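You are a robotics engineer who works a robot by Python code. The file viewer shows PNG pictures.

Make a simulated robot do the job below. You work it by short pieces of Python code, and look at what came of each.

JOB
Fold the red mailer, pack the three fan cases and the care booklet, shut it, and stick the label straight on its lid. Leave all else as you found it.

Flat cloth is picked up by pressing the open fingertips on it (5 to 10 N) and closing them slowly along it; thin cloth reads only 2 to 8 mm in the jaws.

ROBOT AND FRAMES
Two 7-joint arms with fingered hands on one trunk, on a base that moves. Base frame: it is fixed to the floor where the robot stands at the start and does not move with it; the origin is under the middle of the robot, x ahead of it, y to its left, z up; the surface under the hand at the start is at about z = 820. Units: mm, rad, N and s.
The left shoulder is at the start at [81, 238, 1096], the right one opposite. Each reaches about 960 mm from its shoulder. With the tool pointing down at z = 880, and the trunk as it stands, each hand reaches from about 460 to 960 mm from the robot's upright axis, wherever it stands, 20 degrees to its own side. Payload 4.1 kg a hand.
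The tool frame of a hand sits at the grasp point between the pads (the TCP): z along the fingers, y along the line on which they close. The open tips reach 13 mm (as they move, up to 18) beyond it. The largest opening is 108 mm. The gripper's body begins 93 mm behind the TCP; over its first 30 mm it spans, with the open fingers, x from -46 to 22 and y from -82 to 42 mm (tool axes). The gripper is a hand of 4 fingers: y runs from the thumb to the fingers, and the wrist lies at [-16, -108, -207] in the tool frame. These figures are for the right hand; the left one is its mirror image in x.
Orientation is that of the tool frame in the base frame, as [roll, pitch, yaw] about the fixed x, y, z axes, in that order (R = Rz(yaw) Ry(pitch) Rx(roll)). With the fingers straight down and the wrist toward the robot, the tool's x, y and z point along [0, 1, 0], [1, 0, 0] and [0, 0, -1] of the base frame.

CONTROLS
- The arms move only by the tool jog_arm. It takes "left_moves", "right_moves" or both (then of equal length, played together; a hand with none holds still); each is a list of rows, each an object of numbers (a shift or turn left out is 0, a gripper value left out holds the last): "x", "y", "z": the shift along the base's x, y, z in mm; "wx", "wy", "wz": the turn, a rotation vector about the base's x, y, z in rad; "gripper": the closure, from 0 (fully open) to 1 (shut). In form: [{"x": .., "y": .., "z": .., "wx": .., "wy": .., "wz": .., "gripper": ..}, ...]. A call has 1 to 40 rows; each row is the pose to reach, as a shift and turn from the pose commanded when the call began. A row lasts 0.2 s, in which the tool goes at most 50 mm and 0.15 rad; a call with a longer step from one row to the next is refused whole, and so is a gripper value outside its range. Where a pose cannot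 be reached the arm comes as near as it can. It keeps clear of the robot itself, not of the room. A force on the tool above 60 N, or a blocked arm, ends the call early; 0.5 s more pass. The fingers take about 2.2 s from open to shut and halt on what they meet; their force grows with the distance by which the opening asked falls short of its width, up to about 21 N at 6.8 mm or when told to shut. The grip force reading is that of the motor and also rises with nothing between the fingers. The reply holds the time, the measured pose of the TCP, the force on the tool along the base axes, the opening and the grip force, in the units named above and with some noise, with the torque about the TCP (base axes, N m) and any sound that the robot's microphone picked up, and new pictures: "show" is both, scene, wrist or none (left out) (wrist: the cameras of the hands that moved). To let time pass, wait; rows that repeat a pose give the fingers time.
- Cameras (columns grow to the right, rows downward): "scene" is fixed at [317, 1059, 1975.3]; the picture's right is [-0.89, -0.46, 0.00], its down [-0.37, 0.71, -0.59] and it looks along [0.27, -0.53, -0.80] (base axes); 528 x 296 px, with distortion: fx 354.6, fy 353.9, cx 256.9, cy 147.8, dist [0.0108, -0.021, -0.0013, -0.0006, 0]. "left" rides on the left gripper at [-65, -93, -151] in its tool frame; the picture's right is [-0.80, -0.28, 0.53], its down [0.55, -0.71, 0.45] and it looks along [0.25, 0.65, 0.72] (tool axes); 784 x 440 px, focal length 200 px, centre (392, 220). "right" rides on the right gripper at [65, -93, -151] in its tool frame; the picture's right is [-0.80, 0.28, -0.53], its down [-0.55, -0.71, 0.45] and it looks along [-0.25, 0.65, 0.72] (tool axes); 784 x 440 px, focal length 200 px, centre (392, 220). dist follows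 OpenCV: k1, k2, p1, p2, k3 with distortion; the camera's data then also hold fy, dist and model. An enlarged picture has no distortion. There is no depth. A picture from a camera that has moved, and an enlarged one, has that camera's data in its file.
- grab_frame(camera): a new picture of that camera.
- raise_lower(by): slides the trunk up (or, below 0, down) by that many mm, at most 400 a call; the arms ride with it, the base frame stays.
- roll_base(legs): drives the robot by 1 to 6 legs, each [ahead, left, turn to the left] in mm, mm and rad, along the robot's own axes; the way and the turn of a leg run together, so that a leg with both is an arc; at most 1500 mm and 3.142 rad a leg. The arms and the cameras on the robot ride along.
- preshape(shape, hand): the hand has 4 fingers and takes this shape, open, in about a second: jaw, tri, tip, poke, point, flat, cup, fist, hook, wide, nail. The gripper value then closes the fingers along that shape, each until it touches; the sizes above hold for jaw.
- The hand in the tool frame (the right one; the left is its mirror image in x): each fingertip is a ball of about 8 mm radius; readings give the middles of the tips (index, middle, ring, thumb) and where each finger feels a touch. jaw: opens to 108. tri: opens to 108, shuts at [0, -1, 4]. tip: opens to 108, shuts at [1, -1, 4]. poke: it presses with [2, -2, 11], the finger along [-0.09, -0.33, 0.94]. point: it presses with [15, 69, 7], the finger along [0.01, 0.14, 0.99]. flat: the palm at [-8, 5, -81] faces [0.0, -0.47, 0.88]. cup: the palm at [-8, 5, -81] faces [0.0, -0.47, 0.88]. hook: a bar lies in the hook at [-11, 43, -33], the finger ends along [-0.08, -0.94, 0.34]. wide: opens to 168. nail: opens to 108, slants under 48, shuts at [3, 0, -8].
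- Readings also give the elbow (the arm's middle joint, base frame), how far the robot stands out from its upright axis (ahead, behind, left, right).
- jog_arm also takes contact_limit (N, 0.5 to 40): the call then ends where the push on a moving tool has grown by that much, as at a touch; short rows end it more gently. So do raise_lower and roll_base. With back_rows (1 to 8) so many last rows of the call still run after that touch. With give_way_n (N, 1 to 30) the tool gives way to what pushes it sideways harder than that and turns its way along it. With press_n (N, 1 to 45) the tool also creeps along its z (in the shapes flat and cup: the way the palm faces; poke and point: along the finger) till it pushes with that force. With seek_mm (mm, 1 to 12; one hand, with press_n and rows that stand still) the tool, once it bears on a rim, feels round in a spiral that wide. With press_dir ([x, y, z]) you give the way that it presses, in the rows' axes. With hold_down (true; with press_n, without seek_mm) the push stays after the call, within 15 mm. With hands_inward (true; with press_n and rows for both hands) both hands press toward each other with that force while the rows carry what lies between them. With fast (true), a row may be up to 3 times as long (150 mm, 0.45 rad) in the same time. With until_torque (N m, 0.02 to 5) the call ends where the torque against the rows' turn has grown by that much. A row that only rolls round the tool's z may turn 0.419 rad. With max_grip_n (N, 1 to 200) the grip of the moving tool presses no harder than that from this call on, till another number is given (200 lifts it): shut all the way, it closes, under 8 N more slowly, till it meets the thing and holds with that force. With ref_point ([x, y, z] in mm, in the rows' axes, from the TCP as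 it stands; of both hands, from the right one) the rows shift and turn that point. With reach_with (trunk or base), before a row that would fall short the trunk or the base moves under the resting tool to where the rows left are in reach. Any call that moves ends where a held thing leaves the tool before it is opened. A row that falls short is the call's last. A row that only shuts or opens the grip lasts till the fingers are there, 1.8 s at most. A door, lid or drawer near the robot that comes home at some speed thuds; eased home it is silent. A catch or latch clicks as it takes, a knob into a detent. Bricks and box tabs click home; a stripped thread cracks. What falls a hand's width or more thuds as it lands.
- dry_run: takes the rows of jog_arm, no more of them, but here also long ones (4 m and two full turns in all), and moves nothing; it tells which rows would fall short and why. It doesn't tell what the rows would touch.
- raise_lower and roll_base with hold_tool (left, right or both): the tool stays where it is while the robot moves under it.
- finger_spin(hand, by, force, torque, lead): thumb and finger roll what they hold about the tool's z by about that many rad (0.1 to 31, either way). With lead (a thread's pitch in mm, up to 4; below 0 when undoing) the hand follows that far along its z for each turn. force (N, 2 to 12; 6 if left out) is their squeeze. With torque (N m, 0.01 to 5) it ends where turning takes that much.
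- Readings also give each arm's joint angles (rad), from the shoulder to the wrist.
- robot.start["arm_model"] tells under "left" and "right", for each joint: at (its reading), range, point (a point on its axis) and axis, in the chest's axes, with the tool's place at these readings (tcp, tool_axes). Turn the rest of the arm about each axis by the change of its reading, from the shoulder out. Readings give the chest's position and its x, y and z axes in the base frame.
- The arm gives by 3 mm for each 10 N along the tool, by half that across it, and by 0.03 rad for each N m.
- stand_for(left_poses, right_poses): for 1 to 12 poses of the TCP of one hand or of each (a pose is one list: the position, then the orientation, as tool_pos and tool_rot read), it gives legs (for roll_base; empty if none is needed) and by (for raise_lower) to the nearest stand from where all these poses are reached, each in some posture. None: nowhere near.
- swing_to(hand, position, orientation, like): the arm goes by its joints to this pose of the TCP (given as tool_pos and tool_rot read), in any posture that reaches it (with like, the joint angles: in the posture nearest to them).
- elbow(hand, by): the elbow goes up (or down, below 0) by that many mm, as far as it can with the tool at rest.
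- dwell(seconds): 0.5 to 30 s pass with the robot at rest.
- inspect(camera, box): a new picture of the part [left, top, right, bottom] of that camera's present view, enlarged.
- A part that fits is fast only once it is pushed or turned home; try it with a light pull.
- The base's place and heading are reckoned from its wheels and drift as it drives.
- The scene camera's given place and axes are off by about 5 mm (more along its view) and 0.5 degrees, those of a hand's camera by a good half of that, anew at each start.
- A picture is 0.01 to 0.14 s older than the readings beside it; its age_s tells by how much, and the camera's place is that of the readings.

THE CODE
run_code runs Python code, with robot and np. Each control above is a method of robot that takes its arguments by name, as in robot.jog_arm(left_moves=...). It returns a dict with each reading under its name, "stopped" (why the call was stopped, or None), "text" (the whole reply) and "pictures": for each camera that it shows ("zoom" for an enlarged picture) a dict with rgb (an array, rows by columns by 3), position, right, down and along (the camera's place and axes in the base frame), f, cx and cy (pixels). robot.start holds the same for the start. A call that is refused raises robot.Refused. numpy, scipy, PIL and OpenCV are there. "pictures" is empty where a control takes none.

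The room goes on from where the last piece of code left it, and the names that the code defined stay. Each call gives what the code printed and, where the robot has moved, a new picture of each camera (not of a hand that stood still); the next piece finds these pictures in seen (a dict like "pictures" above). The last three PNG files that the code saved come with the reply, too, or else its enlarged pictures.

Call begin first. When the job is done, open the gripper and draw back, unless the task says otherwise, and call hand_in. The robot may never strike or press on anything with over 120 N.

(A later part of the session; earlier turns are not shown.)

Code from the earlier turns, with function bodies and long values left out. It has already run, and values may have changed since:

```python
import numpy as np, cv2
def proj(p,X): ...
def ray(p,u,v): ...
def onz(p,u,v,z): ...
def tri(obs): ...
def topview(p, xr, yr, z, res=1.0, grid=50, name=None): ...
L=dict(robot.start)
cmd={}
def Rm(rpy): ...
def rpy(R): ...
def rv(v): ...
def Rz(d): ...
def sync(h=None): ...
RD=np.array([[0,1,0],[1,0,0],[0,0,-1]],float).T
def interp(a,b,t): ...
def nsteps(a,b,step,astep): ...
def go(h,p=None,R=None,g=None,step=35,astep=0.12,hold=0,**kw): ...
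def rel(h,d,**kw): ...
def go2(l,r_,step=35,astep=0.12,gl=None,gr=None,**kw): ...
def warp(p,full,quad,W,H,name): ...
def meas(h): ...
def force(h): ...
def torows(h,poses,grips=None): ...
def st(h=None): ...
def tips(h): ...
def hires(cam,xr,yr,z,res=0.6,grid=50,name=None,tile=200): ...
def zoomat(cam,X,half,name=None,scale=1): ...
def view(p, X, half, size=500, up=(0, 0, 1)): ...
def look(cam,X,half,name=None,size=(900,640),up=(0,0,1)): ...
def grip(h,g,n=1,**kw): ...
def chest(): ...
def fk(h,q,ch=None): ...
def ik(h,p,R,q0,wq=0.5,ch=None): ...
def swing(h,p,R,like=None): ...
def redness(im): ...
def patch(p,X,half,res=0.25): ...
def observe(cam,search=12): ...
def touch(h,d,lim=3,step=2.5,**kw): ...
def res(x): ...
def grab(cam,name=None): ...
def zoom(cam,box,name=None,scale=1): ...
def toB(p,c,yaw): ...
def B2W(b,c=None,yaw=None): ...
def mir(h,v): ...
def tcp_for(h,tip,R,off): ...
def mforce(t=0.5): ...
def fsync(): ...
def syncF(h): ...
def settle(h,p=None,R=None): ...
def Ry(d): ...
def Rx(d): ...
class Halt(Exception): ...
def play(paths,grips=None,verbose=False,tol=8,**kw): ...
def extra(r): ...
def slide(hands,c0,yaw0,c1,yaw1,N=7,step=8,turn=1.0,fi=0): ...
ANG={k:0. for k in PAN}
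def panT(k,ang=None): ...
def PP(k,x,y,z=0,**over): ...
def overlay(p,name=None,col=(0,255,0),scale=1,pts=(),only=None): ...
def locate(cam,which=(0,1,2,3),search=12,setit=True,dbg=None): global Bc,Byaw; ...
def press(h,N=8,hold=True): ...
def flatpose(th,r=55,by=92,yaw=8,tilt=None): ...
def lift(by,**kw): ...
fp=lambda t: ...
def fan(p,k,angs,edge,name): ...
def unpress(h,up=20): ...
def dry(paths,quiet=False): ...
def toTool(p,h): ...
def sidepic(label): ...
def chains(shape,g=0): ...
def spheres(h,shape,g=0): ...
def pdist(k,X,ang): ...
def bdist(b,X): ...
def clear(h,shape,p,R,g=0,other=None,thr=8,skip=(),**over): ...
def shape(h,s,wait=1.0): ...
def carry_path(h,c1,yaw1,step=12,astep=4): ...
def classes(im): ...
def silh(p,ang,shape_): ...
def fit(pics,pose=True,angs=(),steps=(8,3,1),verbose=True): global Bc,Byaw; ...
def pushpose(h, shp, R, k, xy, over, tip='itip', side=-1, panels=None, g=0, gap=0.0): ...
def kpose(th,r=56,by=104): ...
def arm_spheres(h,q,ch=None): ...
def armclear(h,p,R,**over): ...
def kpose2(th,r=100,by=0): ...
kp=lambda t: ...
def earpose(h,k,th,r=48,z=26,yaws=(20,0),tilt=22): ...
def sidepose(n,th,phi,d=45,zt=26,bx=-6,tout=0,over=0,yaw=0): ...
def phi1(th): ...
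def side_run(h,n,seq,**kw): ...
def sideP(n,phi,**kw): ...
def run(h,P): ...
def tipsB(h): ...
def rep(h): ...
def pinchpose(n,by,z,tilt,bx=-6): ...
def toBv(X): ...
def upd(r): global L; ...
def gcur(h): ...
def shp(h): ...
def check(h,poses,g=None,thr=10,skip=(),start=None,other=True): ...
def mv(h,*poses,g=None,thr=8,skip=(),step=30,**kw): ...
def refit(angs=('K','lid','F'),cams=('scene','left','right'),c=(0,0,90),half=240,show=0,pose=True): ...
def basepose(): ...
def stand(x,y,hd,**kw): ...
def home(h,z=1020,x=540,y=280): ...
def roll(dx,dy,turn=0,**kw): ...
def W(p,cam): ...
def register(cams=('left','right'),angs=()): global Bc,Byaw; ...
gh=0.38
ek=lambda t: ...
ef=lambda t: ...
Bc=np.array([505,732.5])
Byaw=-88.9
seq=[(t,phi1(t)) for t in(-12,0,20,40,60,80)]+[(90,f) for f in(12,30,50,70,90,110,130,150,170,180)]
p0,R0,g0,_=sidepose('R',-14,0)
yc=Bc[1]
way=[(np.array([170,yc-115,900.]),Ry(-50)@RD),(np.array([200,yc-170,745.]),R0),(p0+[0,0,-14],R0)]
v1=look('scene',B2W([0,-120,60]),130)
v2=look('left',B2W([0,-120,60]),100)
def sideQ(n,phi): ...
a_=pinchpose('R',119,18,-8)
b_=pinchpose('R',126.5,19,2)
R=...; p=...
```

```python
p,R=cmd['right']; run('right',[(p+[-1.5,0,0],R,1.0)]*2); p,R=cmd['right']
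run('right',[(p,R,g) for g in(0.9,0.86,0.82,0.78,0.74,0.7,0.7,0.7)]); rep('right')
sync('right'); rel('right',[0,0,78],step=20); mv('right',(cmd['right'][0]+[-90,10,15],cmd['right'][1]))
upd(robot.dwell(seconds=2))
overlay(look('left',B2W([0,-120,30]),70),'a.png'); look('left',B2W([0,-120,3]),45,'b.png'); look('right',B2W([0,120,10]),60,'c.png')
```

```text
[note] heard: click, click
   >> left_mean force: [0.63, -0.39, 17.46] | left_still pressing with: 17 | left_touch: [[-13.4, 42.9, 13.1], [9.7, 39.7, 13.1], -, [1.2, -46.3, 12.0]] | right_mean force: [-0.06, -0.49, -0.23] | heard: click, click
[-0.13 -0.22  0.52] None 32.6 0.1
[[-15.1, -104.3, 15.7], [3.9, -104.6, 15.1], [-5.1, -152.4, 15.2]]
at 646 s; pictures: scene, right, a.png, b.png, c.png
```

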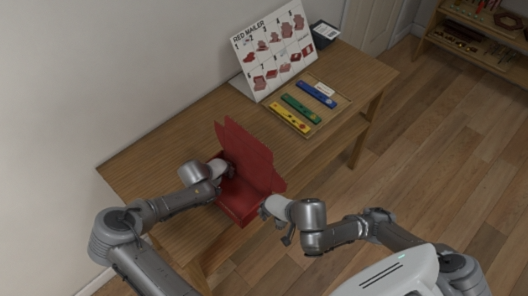

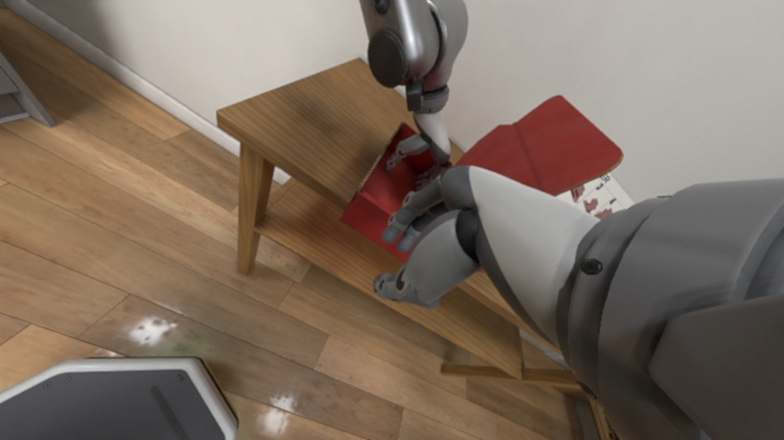

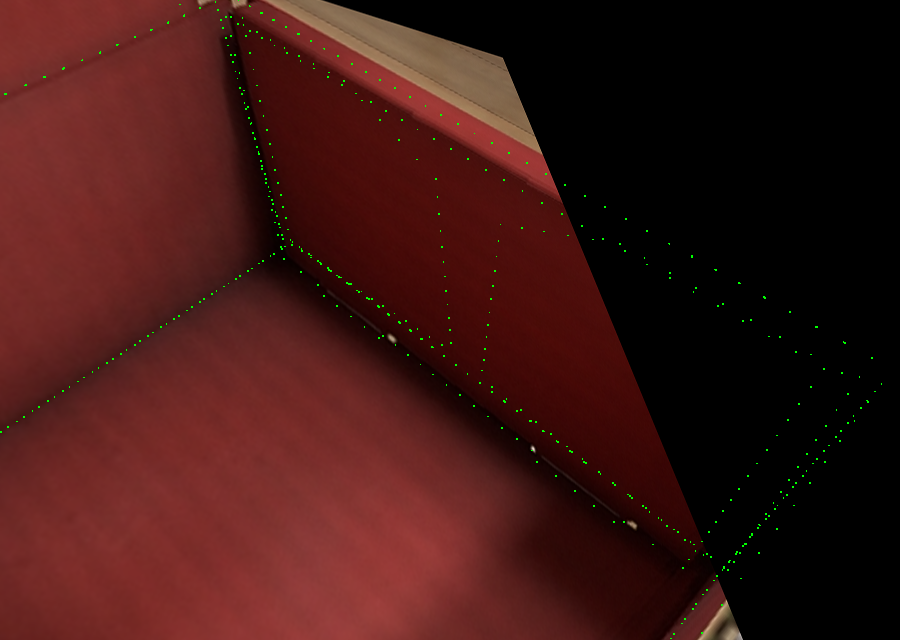

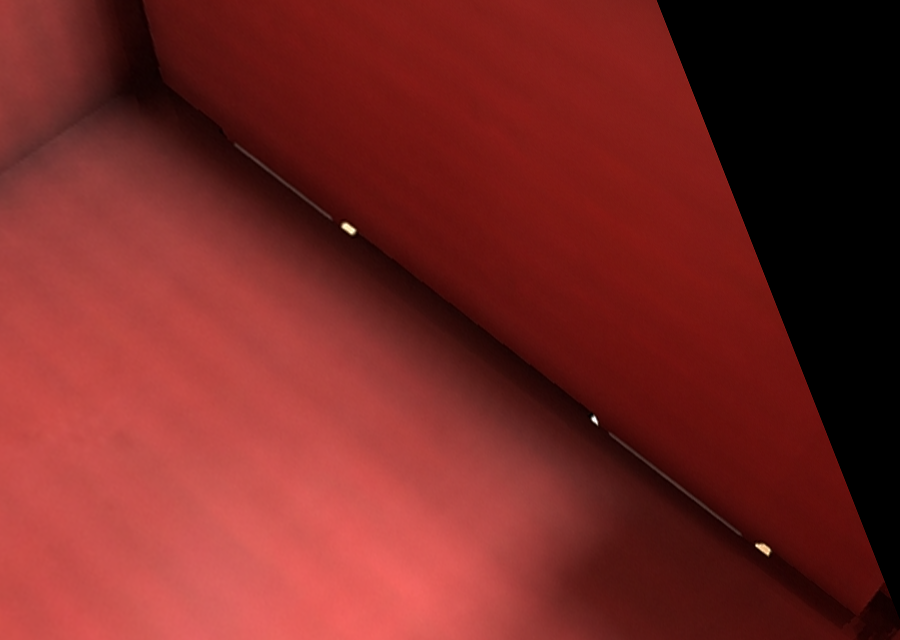

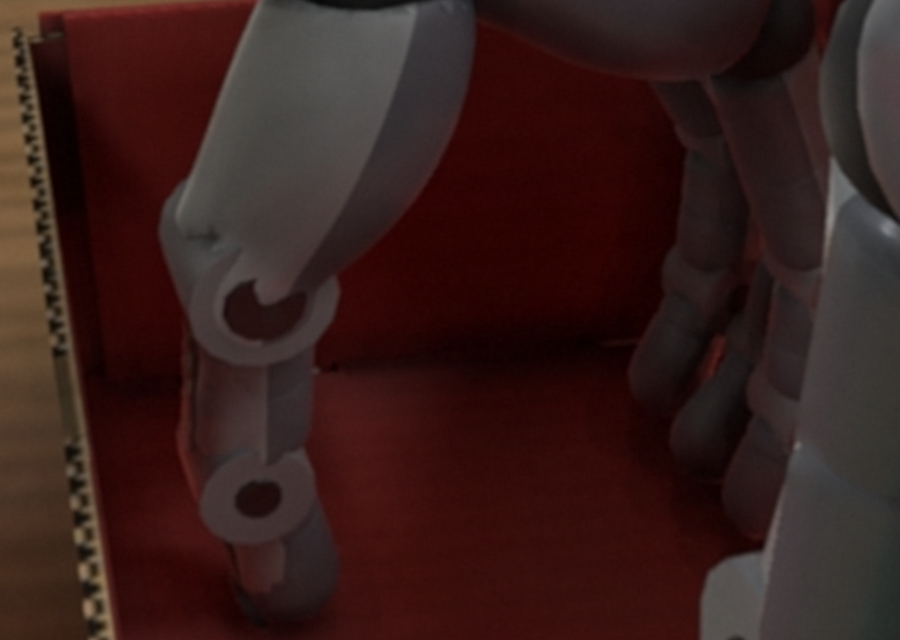

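```python
mv('right',(np.array([230,560,960.]),Ry(-40)@RD)); shape('right','tip',1.5)
refit(('K','lid','F','tuck','dR'),cams=('scene','left','right'),show=0); K0=ANG['K']; lid0=ANG['lid']
def tuckpose(al,by=-88,r=46,u=114,tgap=0,fgap=0):
    lam=float(np.interp(al,[0,40,70,100],[0,17,17,8])); k=float(np.interp(al,[0,40,100],[0,2,1]))
    o=dict(tuck=al,lid=lid0+lam,K=K0+k)
    Fp=PP('tuck',285.5+r,by,-(8.9+fgap),**o); T=PP('lid',145+u,by,9.4+tgap,**o)
    v=Fp-T; sep=np.linalg.norm(v); y=v/sep; z=Rz(Byaw)@np.array([0,1.,0]); z-=y*(z@y); z/=np.linalg.norm(z)
    R=np.c_[np.cross(y,z),y,z]; g=float(np.clip(np.interp(sep,[14,60.4,122],[1,0.6,0]),0,1))
    return (Fp+T)/2-z*3.5,R,g,o
for al,gp in((0,10),(0,0),(20,0),(40,0),(60,0),(80,0),(98,0)):
    p,R,g,o=tuckpose(al,tgap=gp,fgap=gp); print(al,p,R[:,1],round(g,2),clear('right','tip',p,R,g,other=('jaw',*meas('left'),gh),thr=12,**o))
p,R,g,o=tuckpose(0,tgap=10,fgap=10)
dry({'right':[(p+[-110,0,0],R),(p,R)]+[tuckpose(a)[:2] for a in range(0,101,20)]}); print(L['right_fingertips'])
```

```text
dry: right hand would fall short: row 1 (row 1: the arm would meet the robot's body; short by 109.0 mm and 0.367 rad; another posture of the arm reaches the last pose; with reach_with the robot looks for a place from which the rows are in reach)
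Traceback (most recent call last):
  File "code91", line 2, in <module>
    mv('right',(np.array([230,560,960.]),Ry(-40)@RD)); shape('right','tip',1.5)
    ~~^^^^^^^^^^^^^^^^^^^^^^^^^^^^^^^^^^^^^^^^^^^^^^^
  File "code78", line 21, in mv
    if not dry({h:poses},quiet=True): raise Halt('dry')
                                      ^^^^^^^^^^^^^^^^^
Halt: dry
at 646 s; pictures: scene
```

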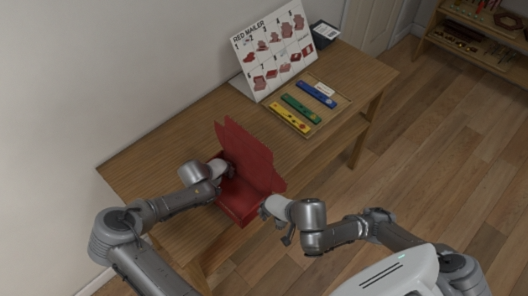

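```python
unpress('left',22); stand(-200,930,-35,hold_tool='both')
shape('right','tip',1.5)
locate('left',which=(2,3),setit=False)
register(angs=('K','F','lid')); refit(('K','lid','F','tuck','dR'),cams=('scene','left','right'),show=1); K0=ANG['K']; lid0=ANG['lid']
def tuckpose(al,by=-88,r=46,u=114,tgap=0,fgap=0):
    lam=float(np.interp(al,[0,40,70,100],[0,17,17,8])); k=float(np.interp(al,[0,40,100],[0,2,1]))
    o=dict(tuck=al,lid=lid0+lam,K=K0+k)
    Fp=PP('tuck',285.5+r,by,-(8.9+fgap),**o); T=PP('lid',145+u,by,9.4+tgap,**o)
    v=Fp-T; sep=np.linalg.norm(v); y=v/sep; z=Rz(Byaw)@np.array([0,1.,0]); z-=y*(z@y); z/=np.linalg.norm(z)
    R=np.c_[np.cross(y,z),y,z]; g=float(np.clip(np.interp(sep,[14,60.4,122],[1,0.6,0]),0,1))
    return (Fp+T)/2-z*3.5,R,g,o
for al,gp in((0,10),(0,0),(20,0),(40,0),(60,0),(80,0),(98,0)):
    p,R,g,o=tuckpose(al,tgap=gp,fgap=gp); print(al,p,R[:,1],round(g,2),clear('right','tip',p,R,g,other=('jaw',*meas('left'),gh),thr=12,**o))
p,R,g,o=tuckpose(0,tgap=10,fgap=10)
dry({'right':[(p+[-130,0,0],R),(p,R)]+[tuckpose(a)[:2] for a in range(0,101,20)]}); print(L['right_fingertips'])
```

```text
>> stopped in row 3 (left hand): the held thing left the tool; the commanded pose is now the measured one
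base [-197.34  928.68    0.  ] -34.7 None
 slot 2 0.25 [-2.75  1.25]
 slot 3 0.28 [-0.25  1.25]
fit [501.6 732.1] -89.7 {'K': 88.4, 'F': 87.0, 'lid': -2.0}
fit [503.6 729.5] -88.6 {}
scene shift [-2.   2.6] -1.05  table edge x at box: 416.2721940768738
fit [501.6 732.5] -89.4 {'K': 88.4, 'lid': -2.0, 'F': 87.4, 'tuck': -2.8, 'dR': 0.6}
0 [ 410.99  648.31 1044.14] [ 0.01 -0.52  0.85] 0.39 {'lid': ('m1', 5.6), 'tuck': ('m1', 4.6), 'dR': ('t0', 6.2)}
0 [ 410.99  648.31 1044.14] [ 0.   -0.31  0.95] 0.46 {'lid': ('t2', -2.9), 'tuck': ('i1', -4.4), 'dR': ('t0', -2.0)}
20 [ 410.63  682.56 1042.92] [-0.    0.08  1.  ] 0.48 {'lid': ('t2', -3.0), 'tuck': ('i1', -3.5), 'dR': ('t0', -3.3)}
40 [ 410.28  714.76 1032.35] [-0.    0.45  0.89] 0.52 {'lid': ('t1', -4.6), 'tuck': ('i1', -2.3), 'dR': ('t0', -5.9)}
60 [ 410.25  718.3  1026.08] [-0.01  0.64  0.77] 0.58 {'lid': ('t1', -7.4), 'tuck': ('itip', -1.2), 'dR': ('t0', -9.6)}
80 [ 410.3   712.79 1021.59] [-0.01  0.77  0.64] 0.64 {'lid': ('t1', -10.1), 'tuck': ('itip', -1.2), 'dR': ('t0', -13.7)}
98 [ 410.44  700.25 1018.99] [-0.01  0.85  0.53] 0.71 {'lid': ('t1', -10.6), 'tuck': ('itip', -1.1), 'dR': ('t0', -14.3)}
dry: every row is in reach
[[0.1, 61.1, 2.7], [-9.3, -3.0, -50.3], [-26.9, -7.0, -60.0], [-7.9, -61.1, 2.1]]
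at 653 s; pictures: scene, right, left, a.png
```

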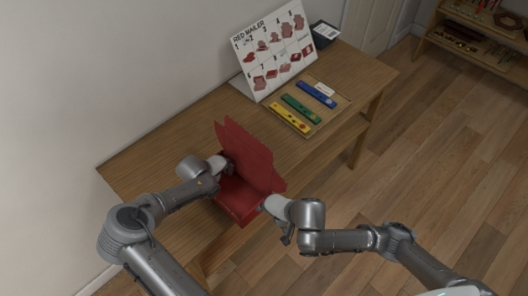

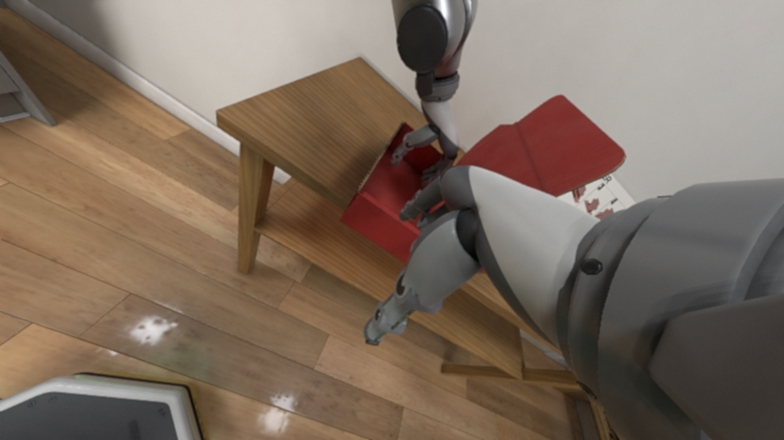

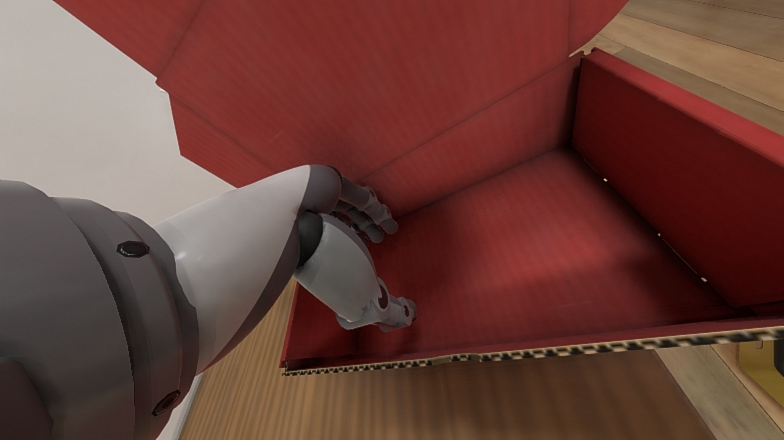

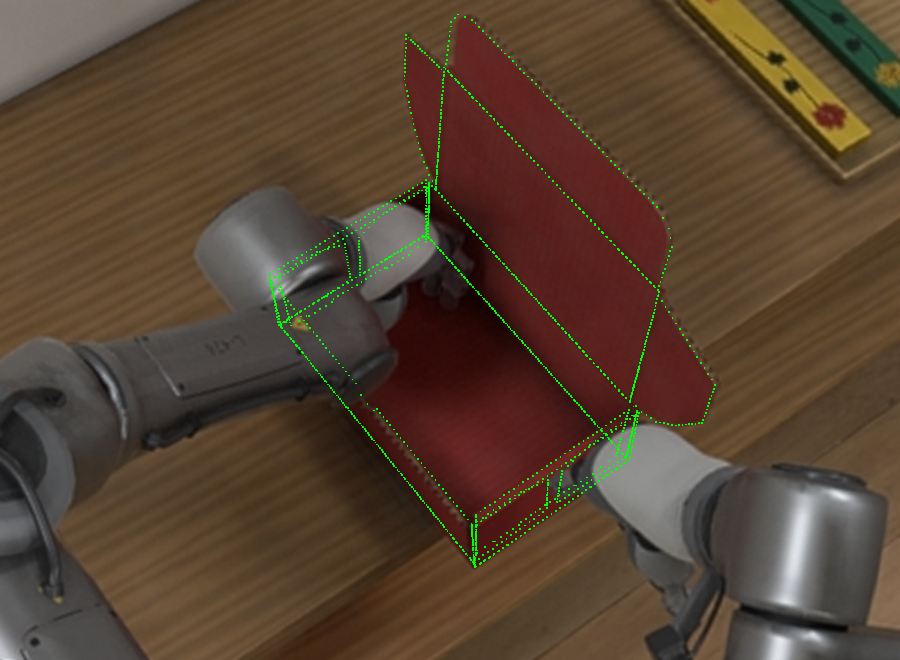

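```python
def tuckpose(al,by=-90,r=46,u=114,gap=0):
    lam=float(np.interp(al,[0,40,70,100],[0,17,17,8])); k=float(np.interp(al,[0,40,100],[0,2,1]))
    o=dict(tuck=al,lid=lid0+lam,K=K0+k); ang={**ANG,**o}; tg=fg=gap
    for it in range(6):
        Fp=PP('tuck',285.5+r,by,-(8.9+fg),**o); T=PP('lid',145+u,by,9.4+tg,**o)
        v=Fp-T; sep=np.linalg.norm(v); y=v/sep
        z=Rz(Byaw-np.interp(al,[0,60],[2,20]))@np.array([0,1.,0]); z-=y*(z@y); z/=np.linalg.norm(z)
        R=np.c_[np.cross(y,z),y,z]; g=float(np.clip(np.interp(sep,[14,60.4,122],[1,0.6,0]),0,1)); p=(Fp+T)/2-z*3.5
        S,rr,N=spheres('right','tip',g); X=S@R.T+p; ti=np.char.startswith(N,'t'); ii=np.char.startswith(N,'i')
        Rl,tl=panT('lid',ang); Rt,tt=panT('tuck',ang)
        dt=min((((X-tl)@Rl[:,2])-0.9-rr)[ti&(pdist('lid',X,ang)+0.9-np.abs((X-tl)@Rl[:,2])<3)])
        df=min((-((X-tt)@Rt[:,2])-0.9-rr)[ii&(pdist('tuck',X,ang)+0.9-np.abs((X-tt)@Rt[:,2])<3)])
        tg+=gap-dt; fg+=gap-df
    return p,R,g,o
for al,gp in((0,9),(0,0),(20,0),(40,0),(60,0),(80,0),(98,0)):
    p,R,g,o=tuckpose(al,gap=gp); print(al,p,R[:,1],round(g,2),clear('right','tip',p,R,g,other=('jaw',*meas('left'),gh),thr=8,**o))
p,R,g,o=tuckpose(0,gap=9)
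way=[(np.array([250,690,960.]),Ry(-50)@RD),(p+[-130,0,0],R),(p,R)]
print(check('right',way,g=g,thr=10))
dry({'right':way+[tuckpose(a)[:2] for a in range(0,101,20)]})
```

```text
0 [ 409.01  646.68 1044.09] [ 0.01 -0.59  0.81] 0.35 {'lid': ('m1', 7.3), 'tuck': ('m1', 6.7)}
0 [ 409.01  646.79 1044.09] [ 0.   -0.41  0.91] 0.43 {'lid': ('t2', 0.0), 'tuck': ('i1', 1.3), 'dR': ('t0', 2.8)}
20 [ 408.67  681.68 1044.16] [ 0.   -0.04  1.  ] 0.45 {'lid': ('t2', -0.0), 'tuck': ('i1', 0.0), 'dR': ('t1', 5.4)}
40 [ 408.37  714.94 1034.39] [-0.    0.34  0.94] 0.49 {'lid': ('t2', -0.0), 'tuck': ('i1', 0.0), 'dR': ('t1', 5.3)}
60 [ 408.38  719.47 1027.81] [-0.01  0.56  0.83] 0.55 {'lid': ('t2', -0.0), 'tuck': ('i1', 0.1), 'dR': ('t1', 3.5)}
80 [ 408.39  715.3  1021.8 ] [-0.01  0.71  0.71] 0.65 {'lid': ('t1', 0.1), 'tuck': ('i1', 0.3), 'dR': ('t1', 0.7)}
98 [ 408.48  704.29 1018.44] [-0.01  0.79  0.62] 0.75 {'lid': ('t1', 0.6), 'tuck': ('itip', 0.0), 'dR': ('t0', -1.5)}
{'dR': ('mtip', 8.2), 'lid': ('m1', 7.3), 'tuck': ('m1', 6.4)}
dry: every row is in reach
at 653 s; pictures: scene
```

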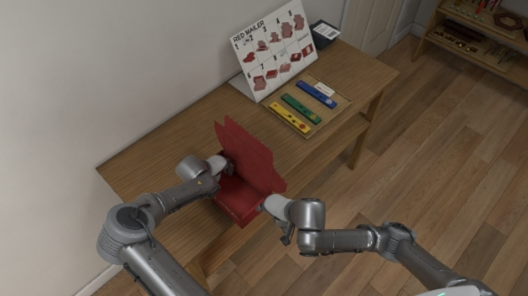

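```python
sync('left'); Rh=Rz(Byaw+15)@Ry(-1)@RD; ph=B2W([-4,40,12]); go('left',ph+[0,0,10],Rh,step=10); press('left',18)
mv('right',way[0],way[1],g=g); settle('right')
refit(('K','lid','tuck','dR'),cams=('right',),c=(70,-100,180),half=130,pose=False,show=1)
print(L['right_fingertips'],L['right_finger_gap'])
```

```text
left t 656.4 pos [542.3 736.9 834.9] y [ 0.27 -0.96  0.01] z [ 0.01 -0.01 -1.  ] F [ 1.2  0.3 18. ] gap 66.6 gf 0.1 stop None
fit [501.6 732.5] -89.4 {'K': 88.4, 'lid': -2.0, 'tuck': -3.8, 'dR': -1.4}
[[0.0, 42.0, 4.4], [-9.7, -3.8, -50.6], [-27.0, -6.8, -58.5], [-4.7, -43.0, 2.9]] 71.9
at 662 s; pictures: scene, right, left, a.png
```

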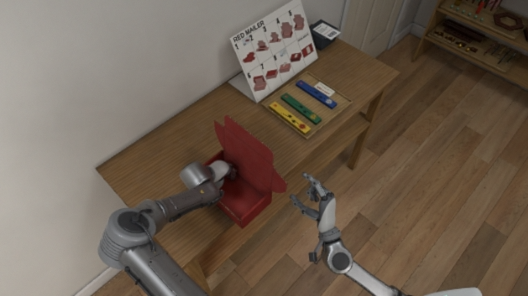

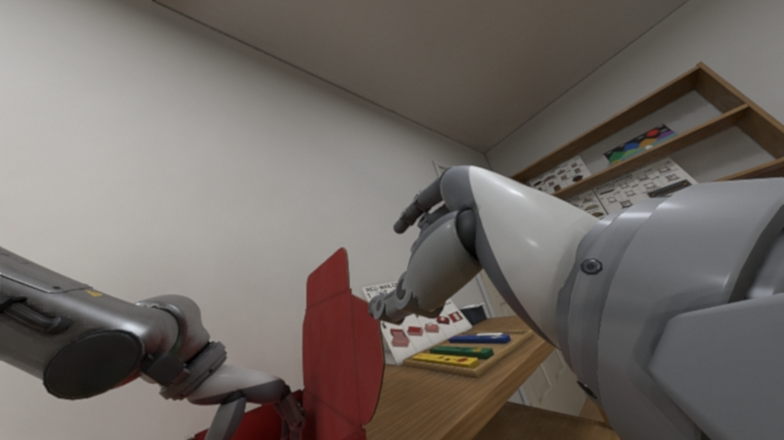

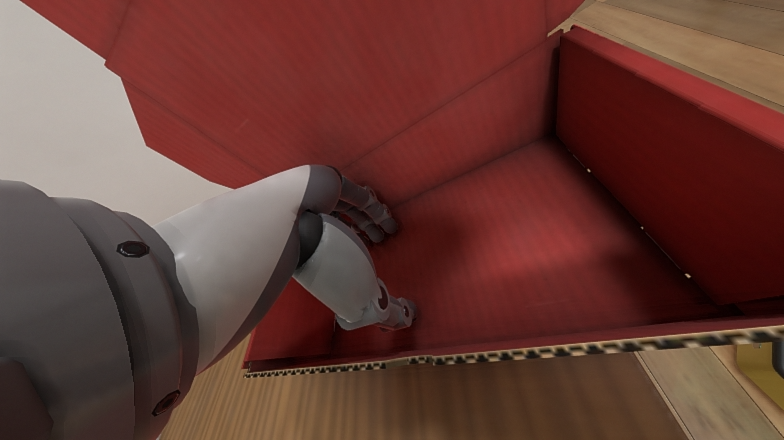

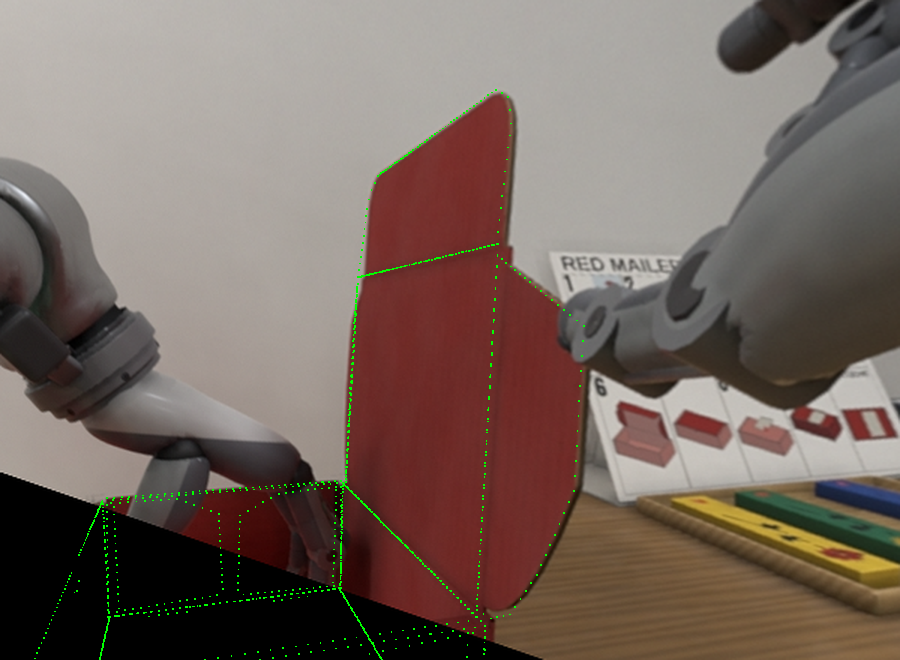

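```python
lid0=-2.8; ANG['tuck']=-2
p,R,g,o=tuckpose(0,gap=9); go('right',p,R,step=15,contact_limit=3); print(L['stopped'])
run('right',[tuckpose(0,gap=gp) for gp in(6,3,0)]+[tuckpose(a) for a in np.linspace(0,50,14)[1:]]); rep('right')
ANG.update(tuckpose(50)[3]); refit(('K','lid','tuck'),cams=('scene','right'),c=(50,-40,180),half=170,pose=False,show=2)
```

```text
None
[-2.05  3.11  3.61] [[7.5, 38.2, -15.0], None, None, [-9.1, -34.6, 11.6]] 53.8 7.2
[[0.7, -91.5, 241.2], [13.0, -149.0, 205.2], [32.6, -94.1, 181.8]]
fit [501.6 732.5] -89.4 {'K': 91.2, 'lid': 14.2, 'tuck': 42.0}
at 672 s; pictures: scene, right, a.png, b.png
```

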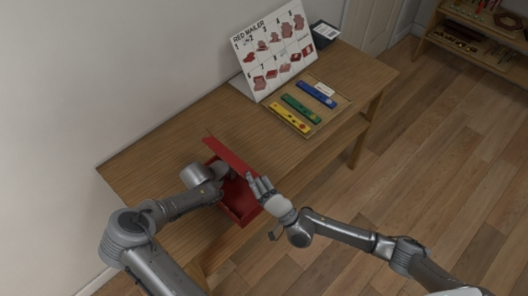

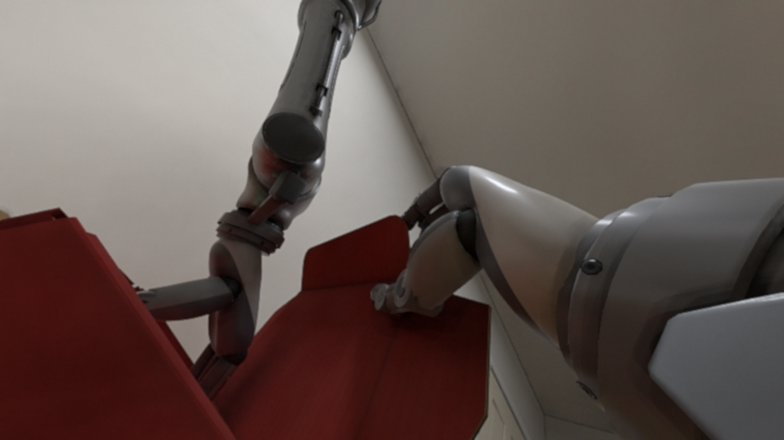

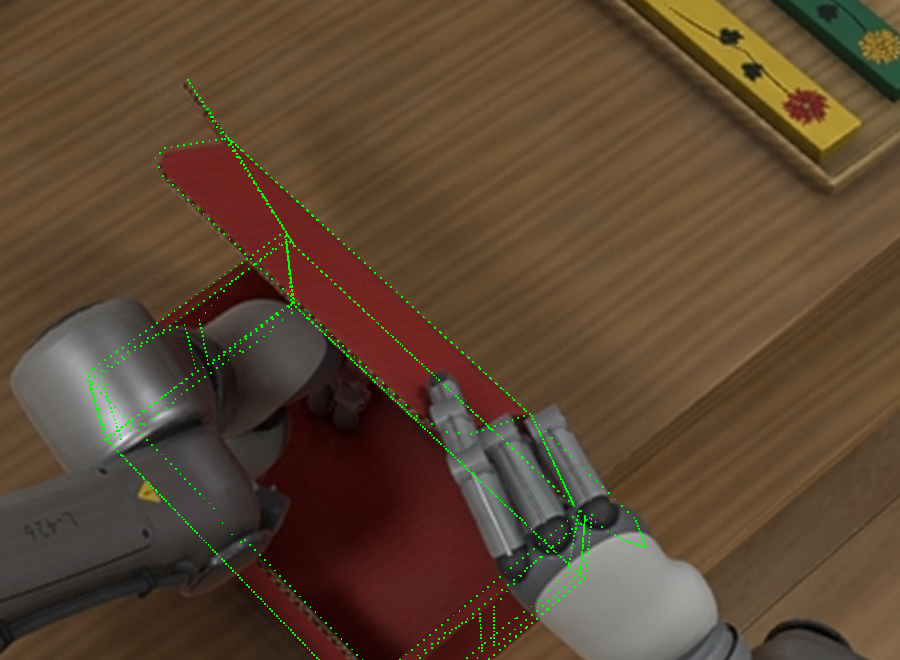

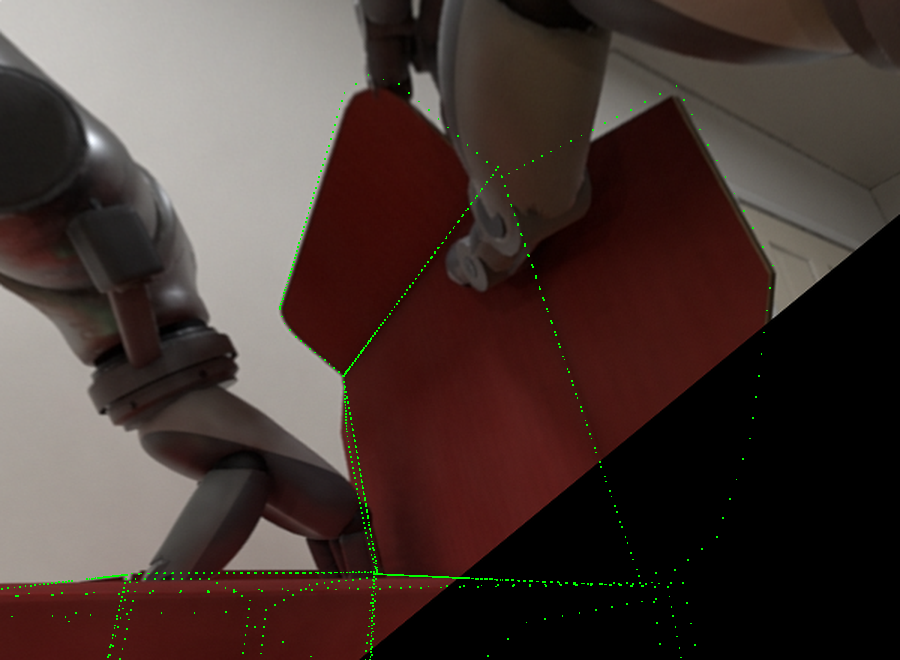

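```python
run('right',[tuckpose(a) for a in np.linspace(50,80,9)[1:]]); rep('right')
run('right',[tuckpose(a) for a in np.linspace(80,100,6)[1:]]); rep('right')
ANG.update(tuckpose(95)[3]); refit(('K','lid','tuck'),cams=('scene','right'),c=(50,-40,180),half=170,pose=False,show=2)
```

```text
[-1.23  2.17  4.62] [[6.0, 33.9, -19.0], None, None, [-8.8, -33.2, -16.8]] 34.7 1.1
[[-0.5, -89.8, 223.7], [16.3, -151.0, 196.1], [28.9, -90.8, 190.7]]
[-0.21  2.76  5.16] [[2.5, 17.9, 3.9], None, None, [-7.5, -38.4, -16.8]] 23.7 0.1
[[15.7, -88.7, 212.0], [31.6, -144.8, 191.5], [49.0, -90.9, 184.4]]
fit [501.6 732.5] -89.4 {'K': 89.5, 'lid': 6.7, 'tuck': 99.0}
at 677 s; pictures: scene, right, a.png, b.png
```

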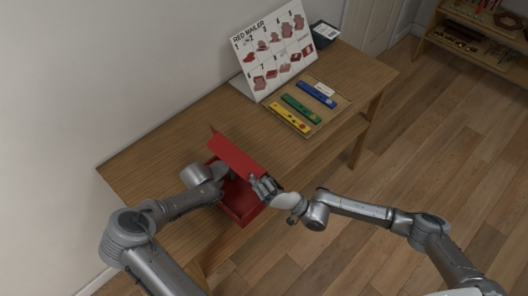

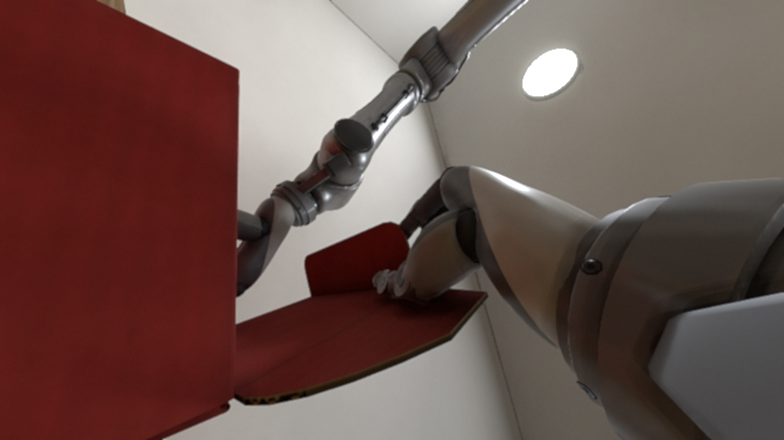

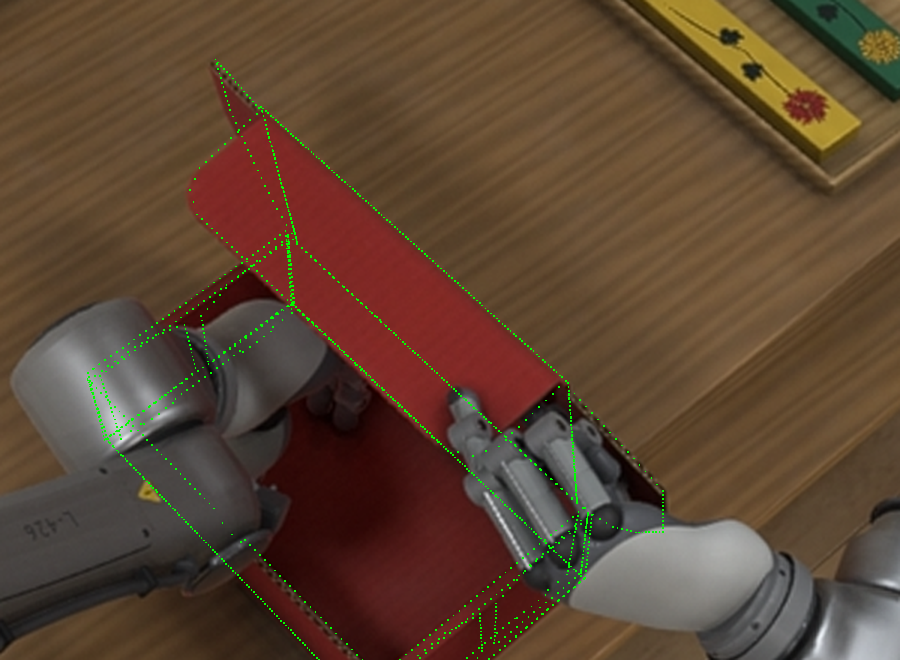

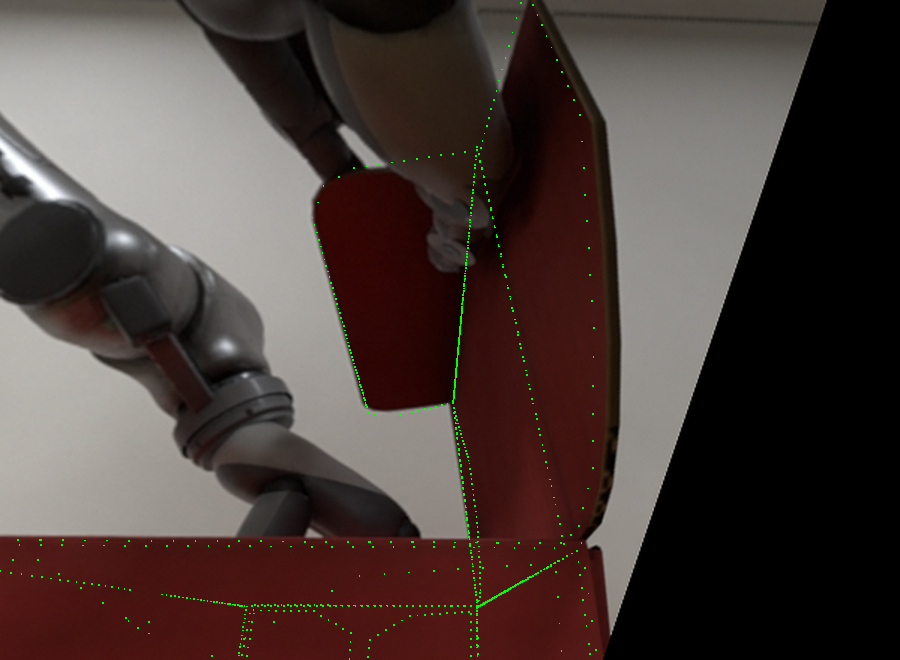

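```python
def tuckpose2(al,lam,gap):
    o=dict(tuck=al,lid=lid0+lam,K=K0); by=-90
    Fp=PP('tuck',285.5+46,by,-(10.5+gap),**o); T=PP('lid',145+114,by,13+gap,**o)
    v=Fp-T; sep=np.linalg.norm(v); y=v/sep; z=Rz(Byaw-20)@np.array([0,1.,0]); z-=y*(z@y); z/=np.linalg.norm(z)
    return (Fp+T)/2-z*3.5,np.c_[np.cross(y,z),y,z],float(np.clip(np.interp(sep,[14,60.4,122],[1,0.6,0]),0,1)),o
run('right',[tuckpose2(a,l,g_) for a,l,g_ in zip(np.linspace(95,48,12),np.linspace(8,3,12),np.linspace(0,4,12))]); rep('right')
sync('right'); rel('right',[-125,30,0],step=15); upd(robot.dwell(seconds=1))
ANG.update(tuck=62,lid=0,K=89); refit(('K','lid','tuck','dR'),cams=('scene','right'),c=(50,-40,180),half=170,pose=False,show=2)
```

```text
[0.1  0.62 0.08] None 51.0 0.1
[[54.2, -89.7, 255.7], [46.7, -144.0, 217.8], [62.7, -91.4, 188.7]]
fit [501.6 732.5] -89.4 {'K': 90.0, 'lid': -1.0, 'tuck': 65.4, 'dR': -5.4}
at 684 s; pictures: scene, right, a.png, b.png
```

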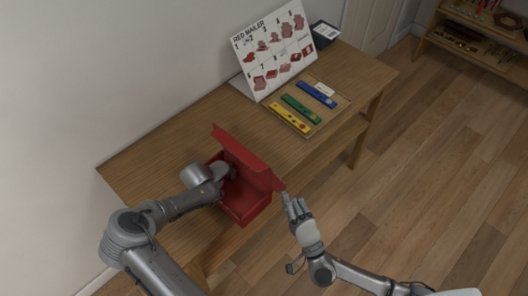

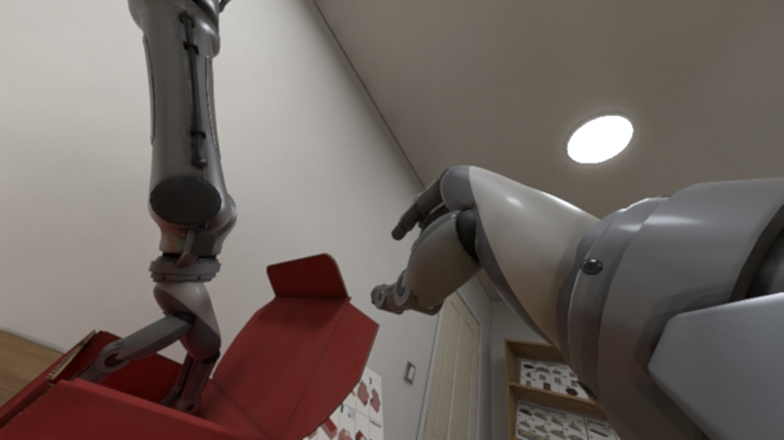

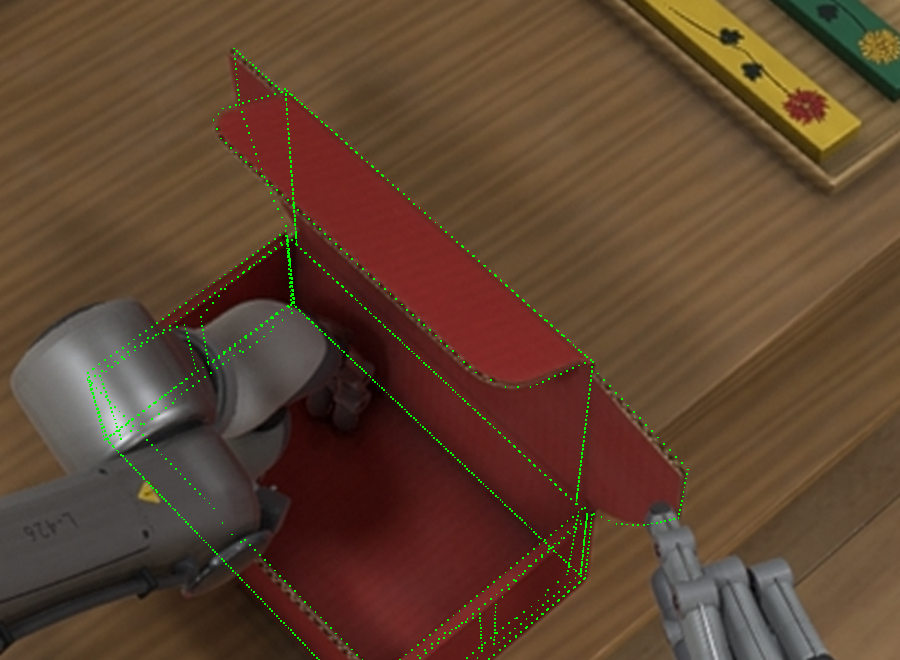

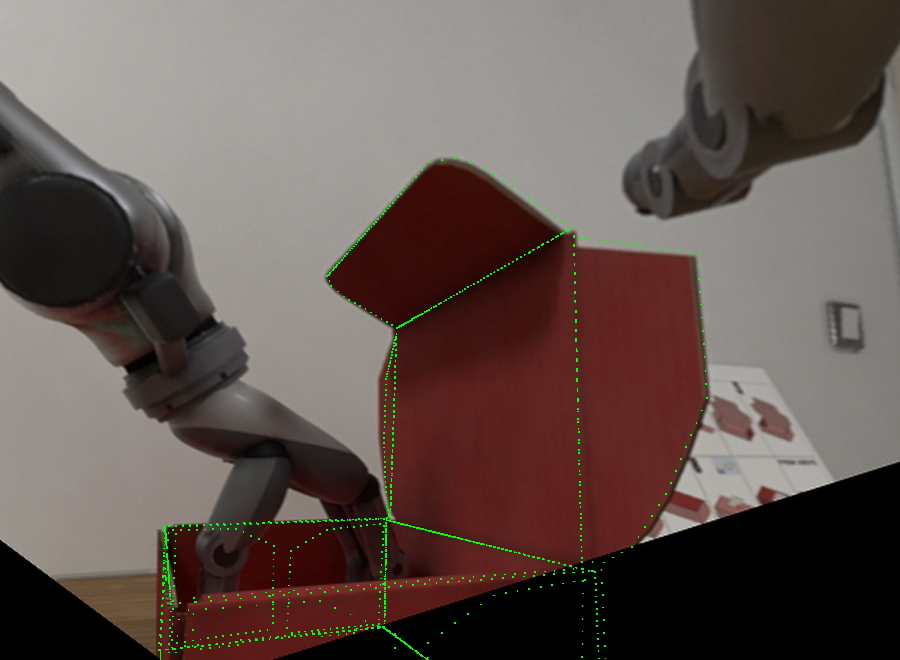

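```python
mv('right',(cmd['right'][0]+[-35,-20,-10],cmd['right'][1])); shape('right','point')
K0=ANG['K']; lid0=ANG['lid']
def flappose(h,k,al,u=62,yaws=(20,-30),tilt=30,lam=None):
    s=1 if k[-1]=='L' else -1
    lam_=float(np.interp(al,[-5,40,70,95,128],[0,12,7,0,-7])) if lam is None else lam; dk=float(np.interp(al,[0,40,95,128],[0,2,0,-3])) if lam is None else 0
    r=float(np.interp(al,[0,75,128],[54,42,52])); o={k:al,'lid':lid0+lam_,'K':K0+dk}
    R=Rz(np.interp(al,[0,128],yaws))@Ry(-tilt)@RD
    p,R=pushpose(h,'point',R,k,(145+u,s*(117.5+r)),o); return p,R,None,o
for al in(-22,0,40,70,100,130):
    p,R,_,o=flappose('right','dR',al); print(al,p,clear('right','point',p,R,other=('jaw',*meas('left'),gh),thr=12,**o))
p,R,_,o=flappose('right','dR',-24); way=[(p+[-40,-50,20],R),(p,R)]
print(check('right',way,thr=15)); dry({'right':way+[flappose('right','dR',a)[:2] for a in range(-20,135,15)]})
```

```text
-22 [289.4  593.79 922.6 ] {'dR': ('i1', -0.1)}
0 [281.34 616.11 923.18] {'dR': ('itip', -0.0)}
40 [285.31 679.06 916.15] {'dR': ('itip', -0.0)}
70 [301.68 697.1  918.2 ] {'dR': ('itip', 0.0)}
100 [323.77 708.31 925.16] {'dR': ('itip', -0.0)}
130 [353.2  704.75 930.59] {'dR': ('itip', 0.0)}
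{}
dry: every row is in reach
at 688 s; pictures: scene, right
```

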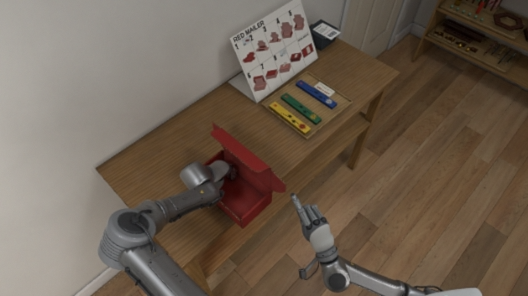

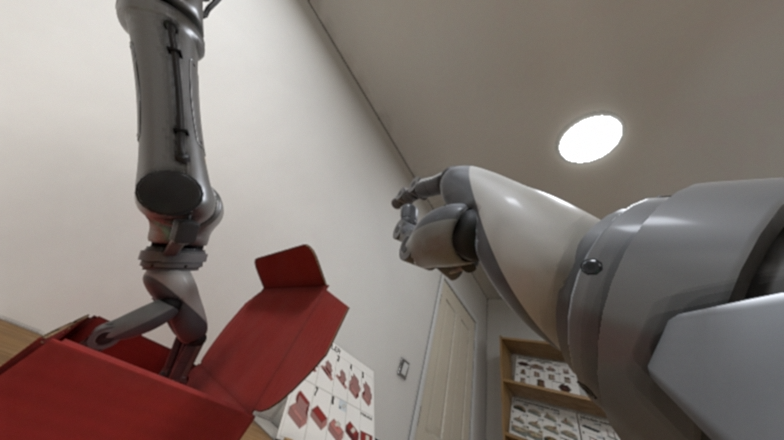

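```python
mv('right',way[0]); settle('right'); mv('right',way[1],step=15)
run('right',[flappose('right','dR',a) for a in np.linspace(-24,45,14)[1:]]); rep('right')
ANG.update(flappose('right','dR',45)[3]); refit(('K','lid','dR'),cams=('scene','right','left'),c=(50,-90,140),half=130,pose=False,show=0)
run('right',[flappose('right','dR',a) for a in np.linspace(45,80,8)[1:]]); rep('right')
ANG.update(flappose('right','dR',80)[3]); refit(('K','lid','dR'),cams=('scene','right','left'),c=(50,-90,140),half=130,pose=False,show=3)
```

```text
[-1.9  -1.45 -0.52] [[21.0, 77.5, 3.5], None, None, None] 0.0 0.0
[[30.3, -153.9, 128.2], [60.7, -249.3, 143.0], [37.3, -198.0, 135.0]]
fit [501.6 732.5] -89.4 {'K': 91.8, 'lid': 10.2, 'dR': 45.0}
[-2.39  0.08 -0.18] [[19.6, 73.8, 6.5], None, None, None] 0.0 0.0
[[28.3, -132.7, 131.1], [34.0, -231.5, 146.7], [23.3, -176.1, 138.7]]
fit [501.6 732.5] -89.4 {'K': 92.1, 'lid': 4.6, 'dR': 44.8}
at 700 s; pictures: scene, right, a.png, b.png, c.png
```

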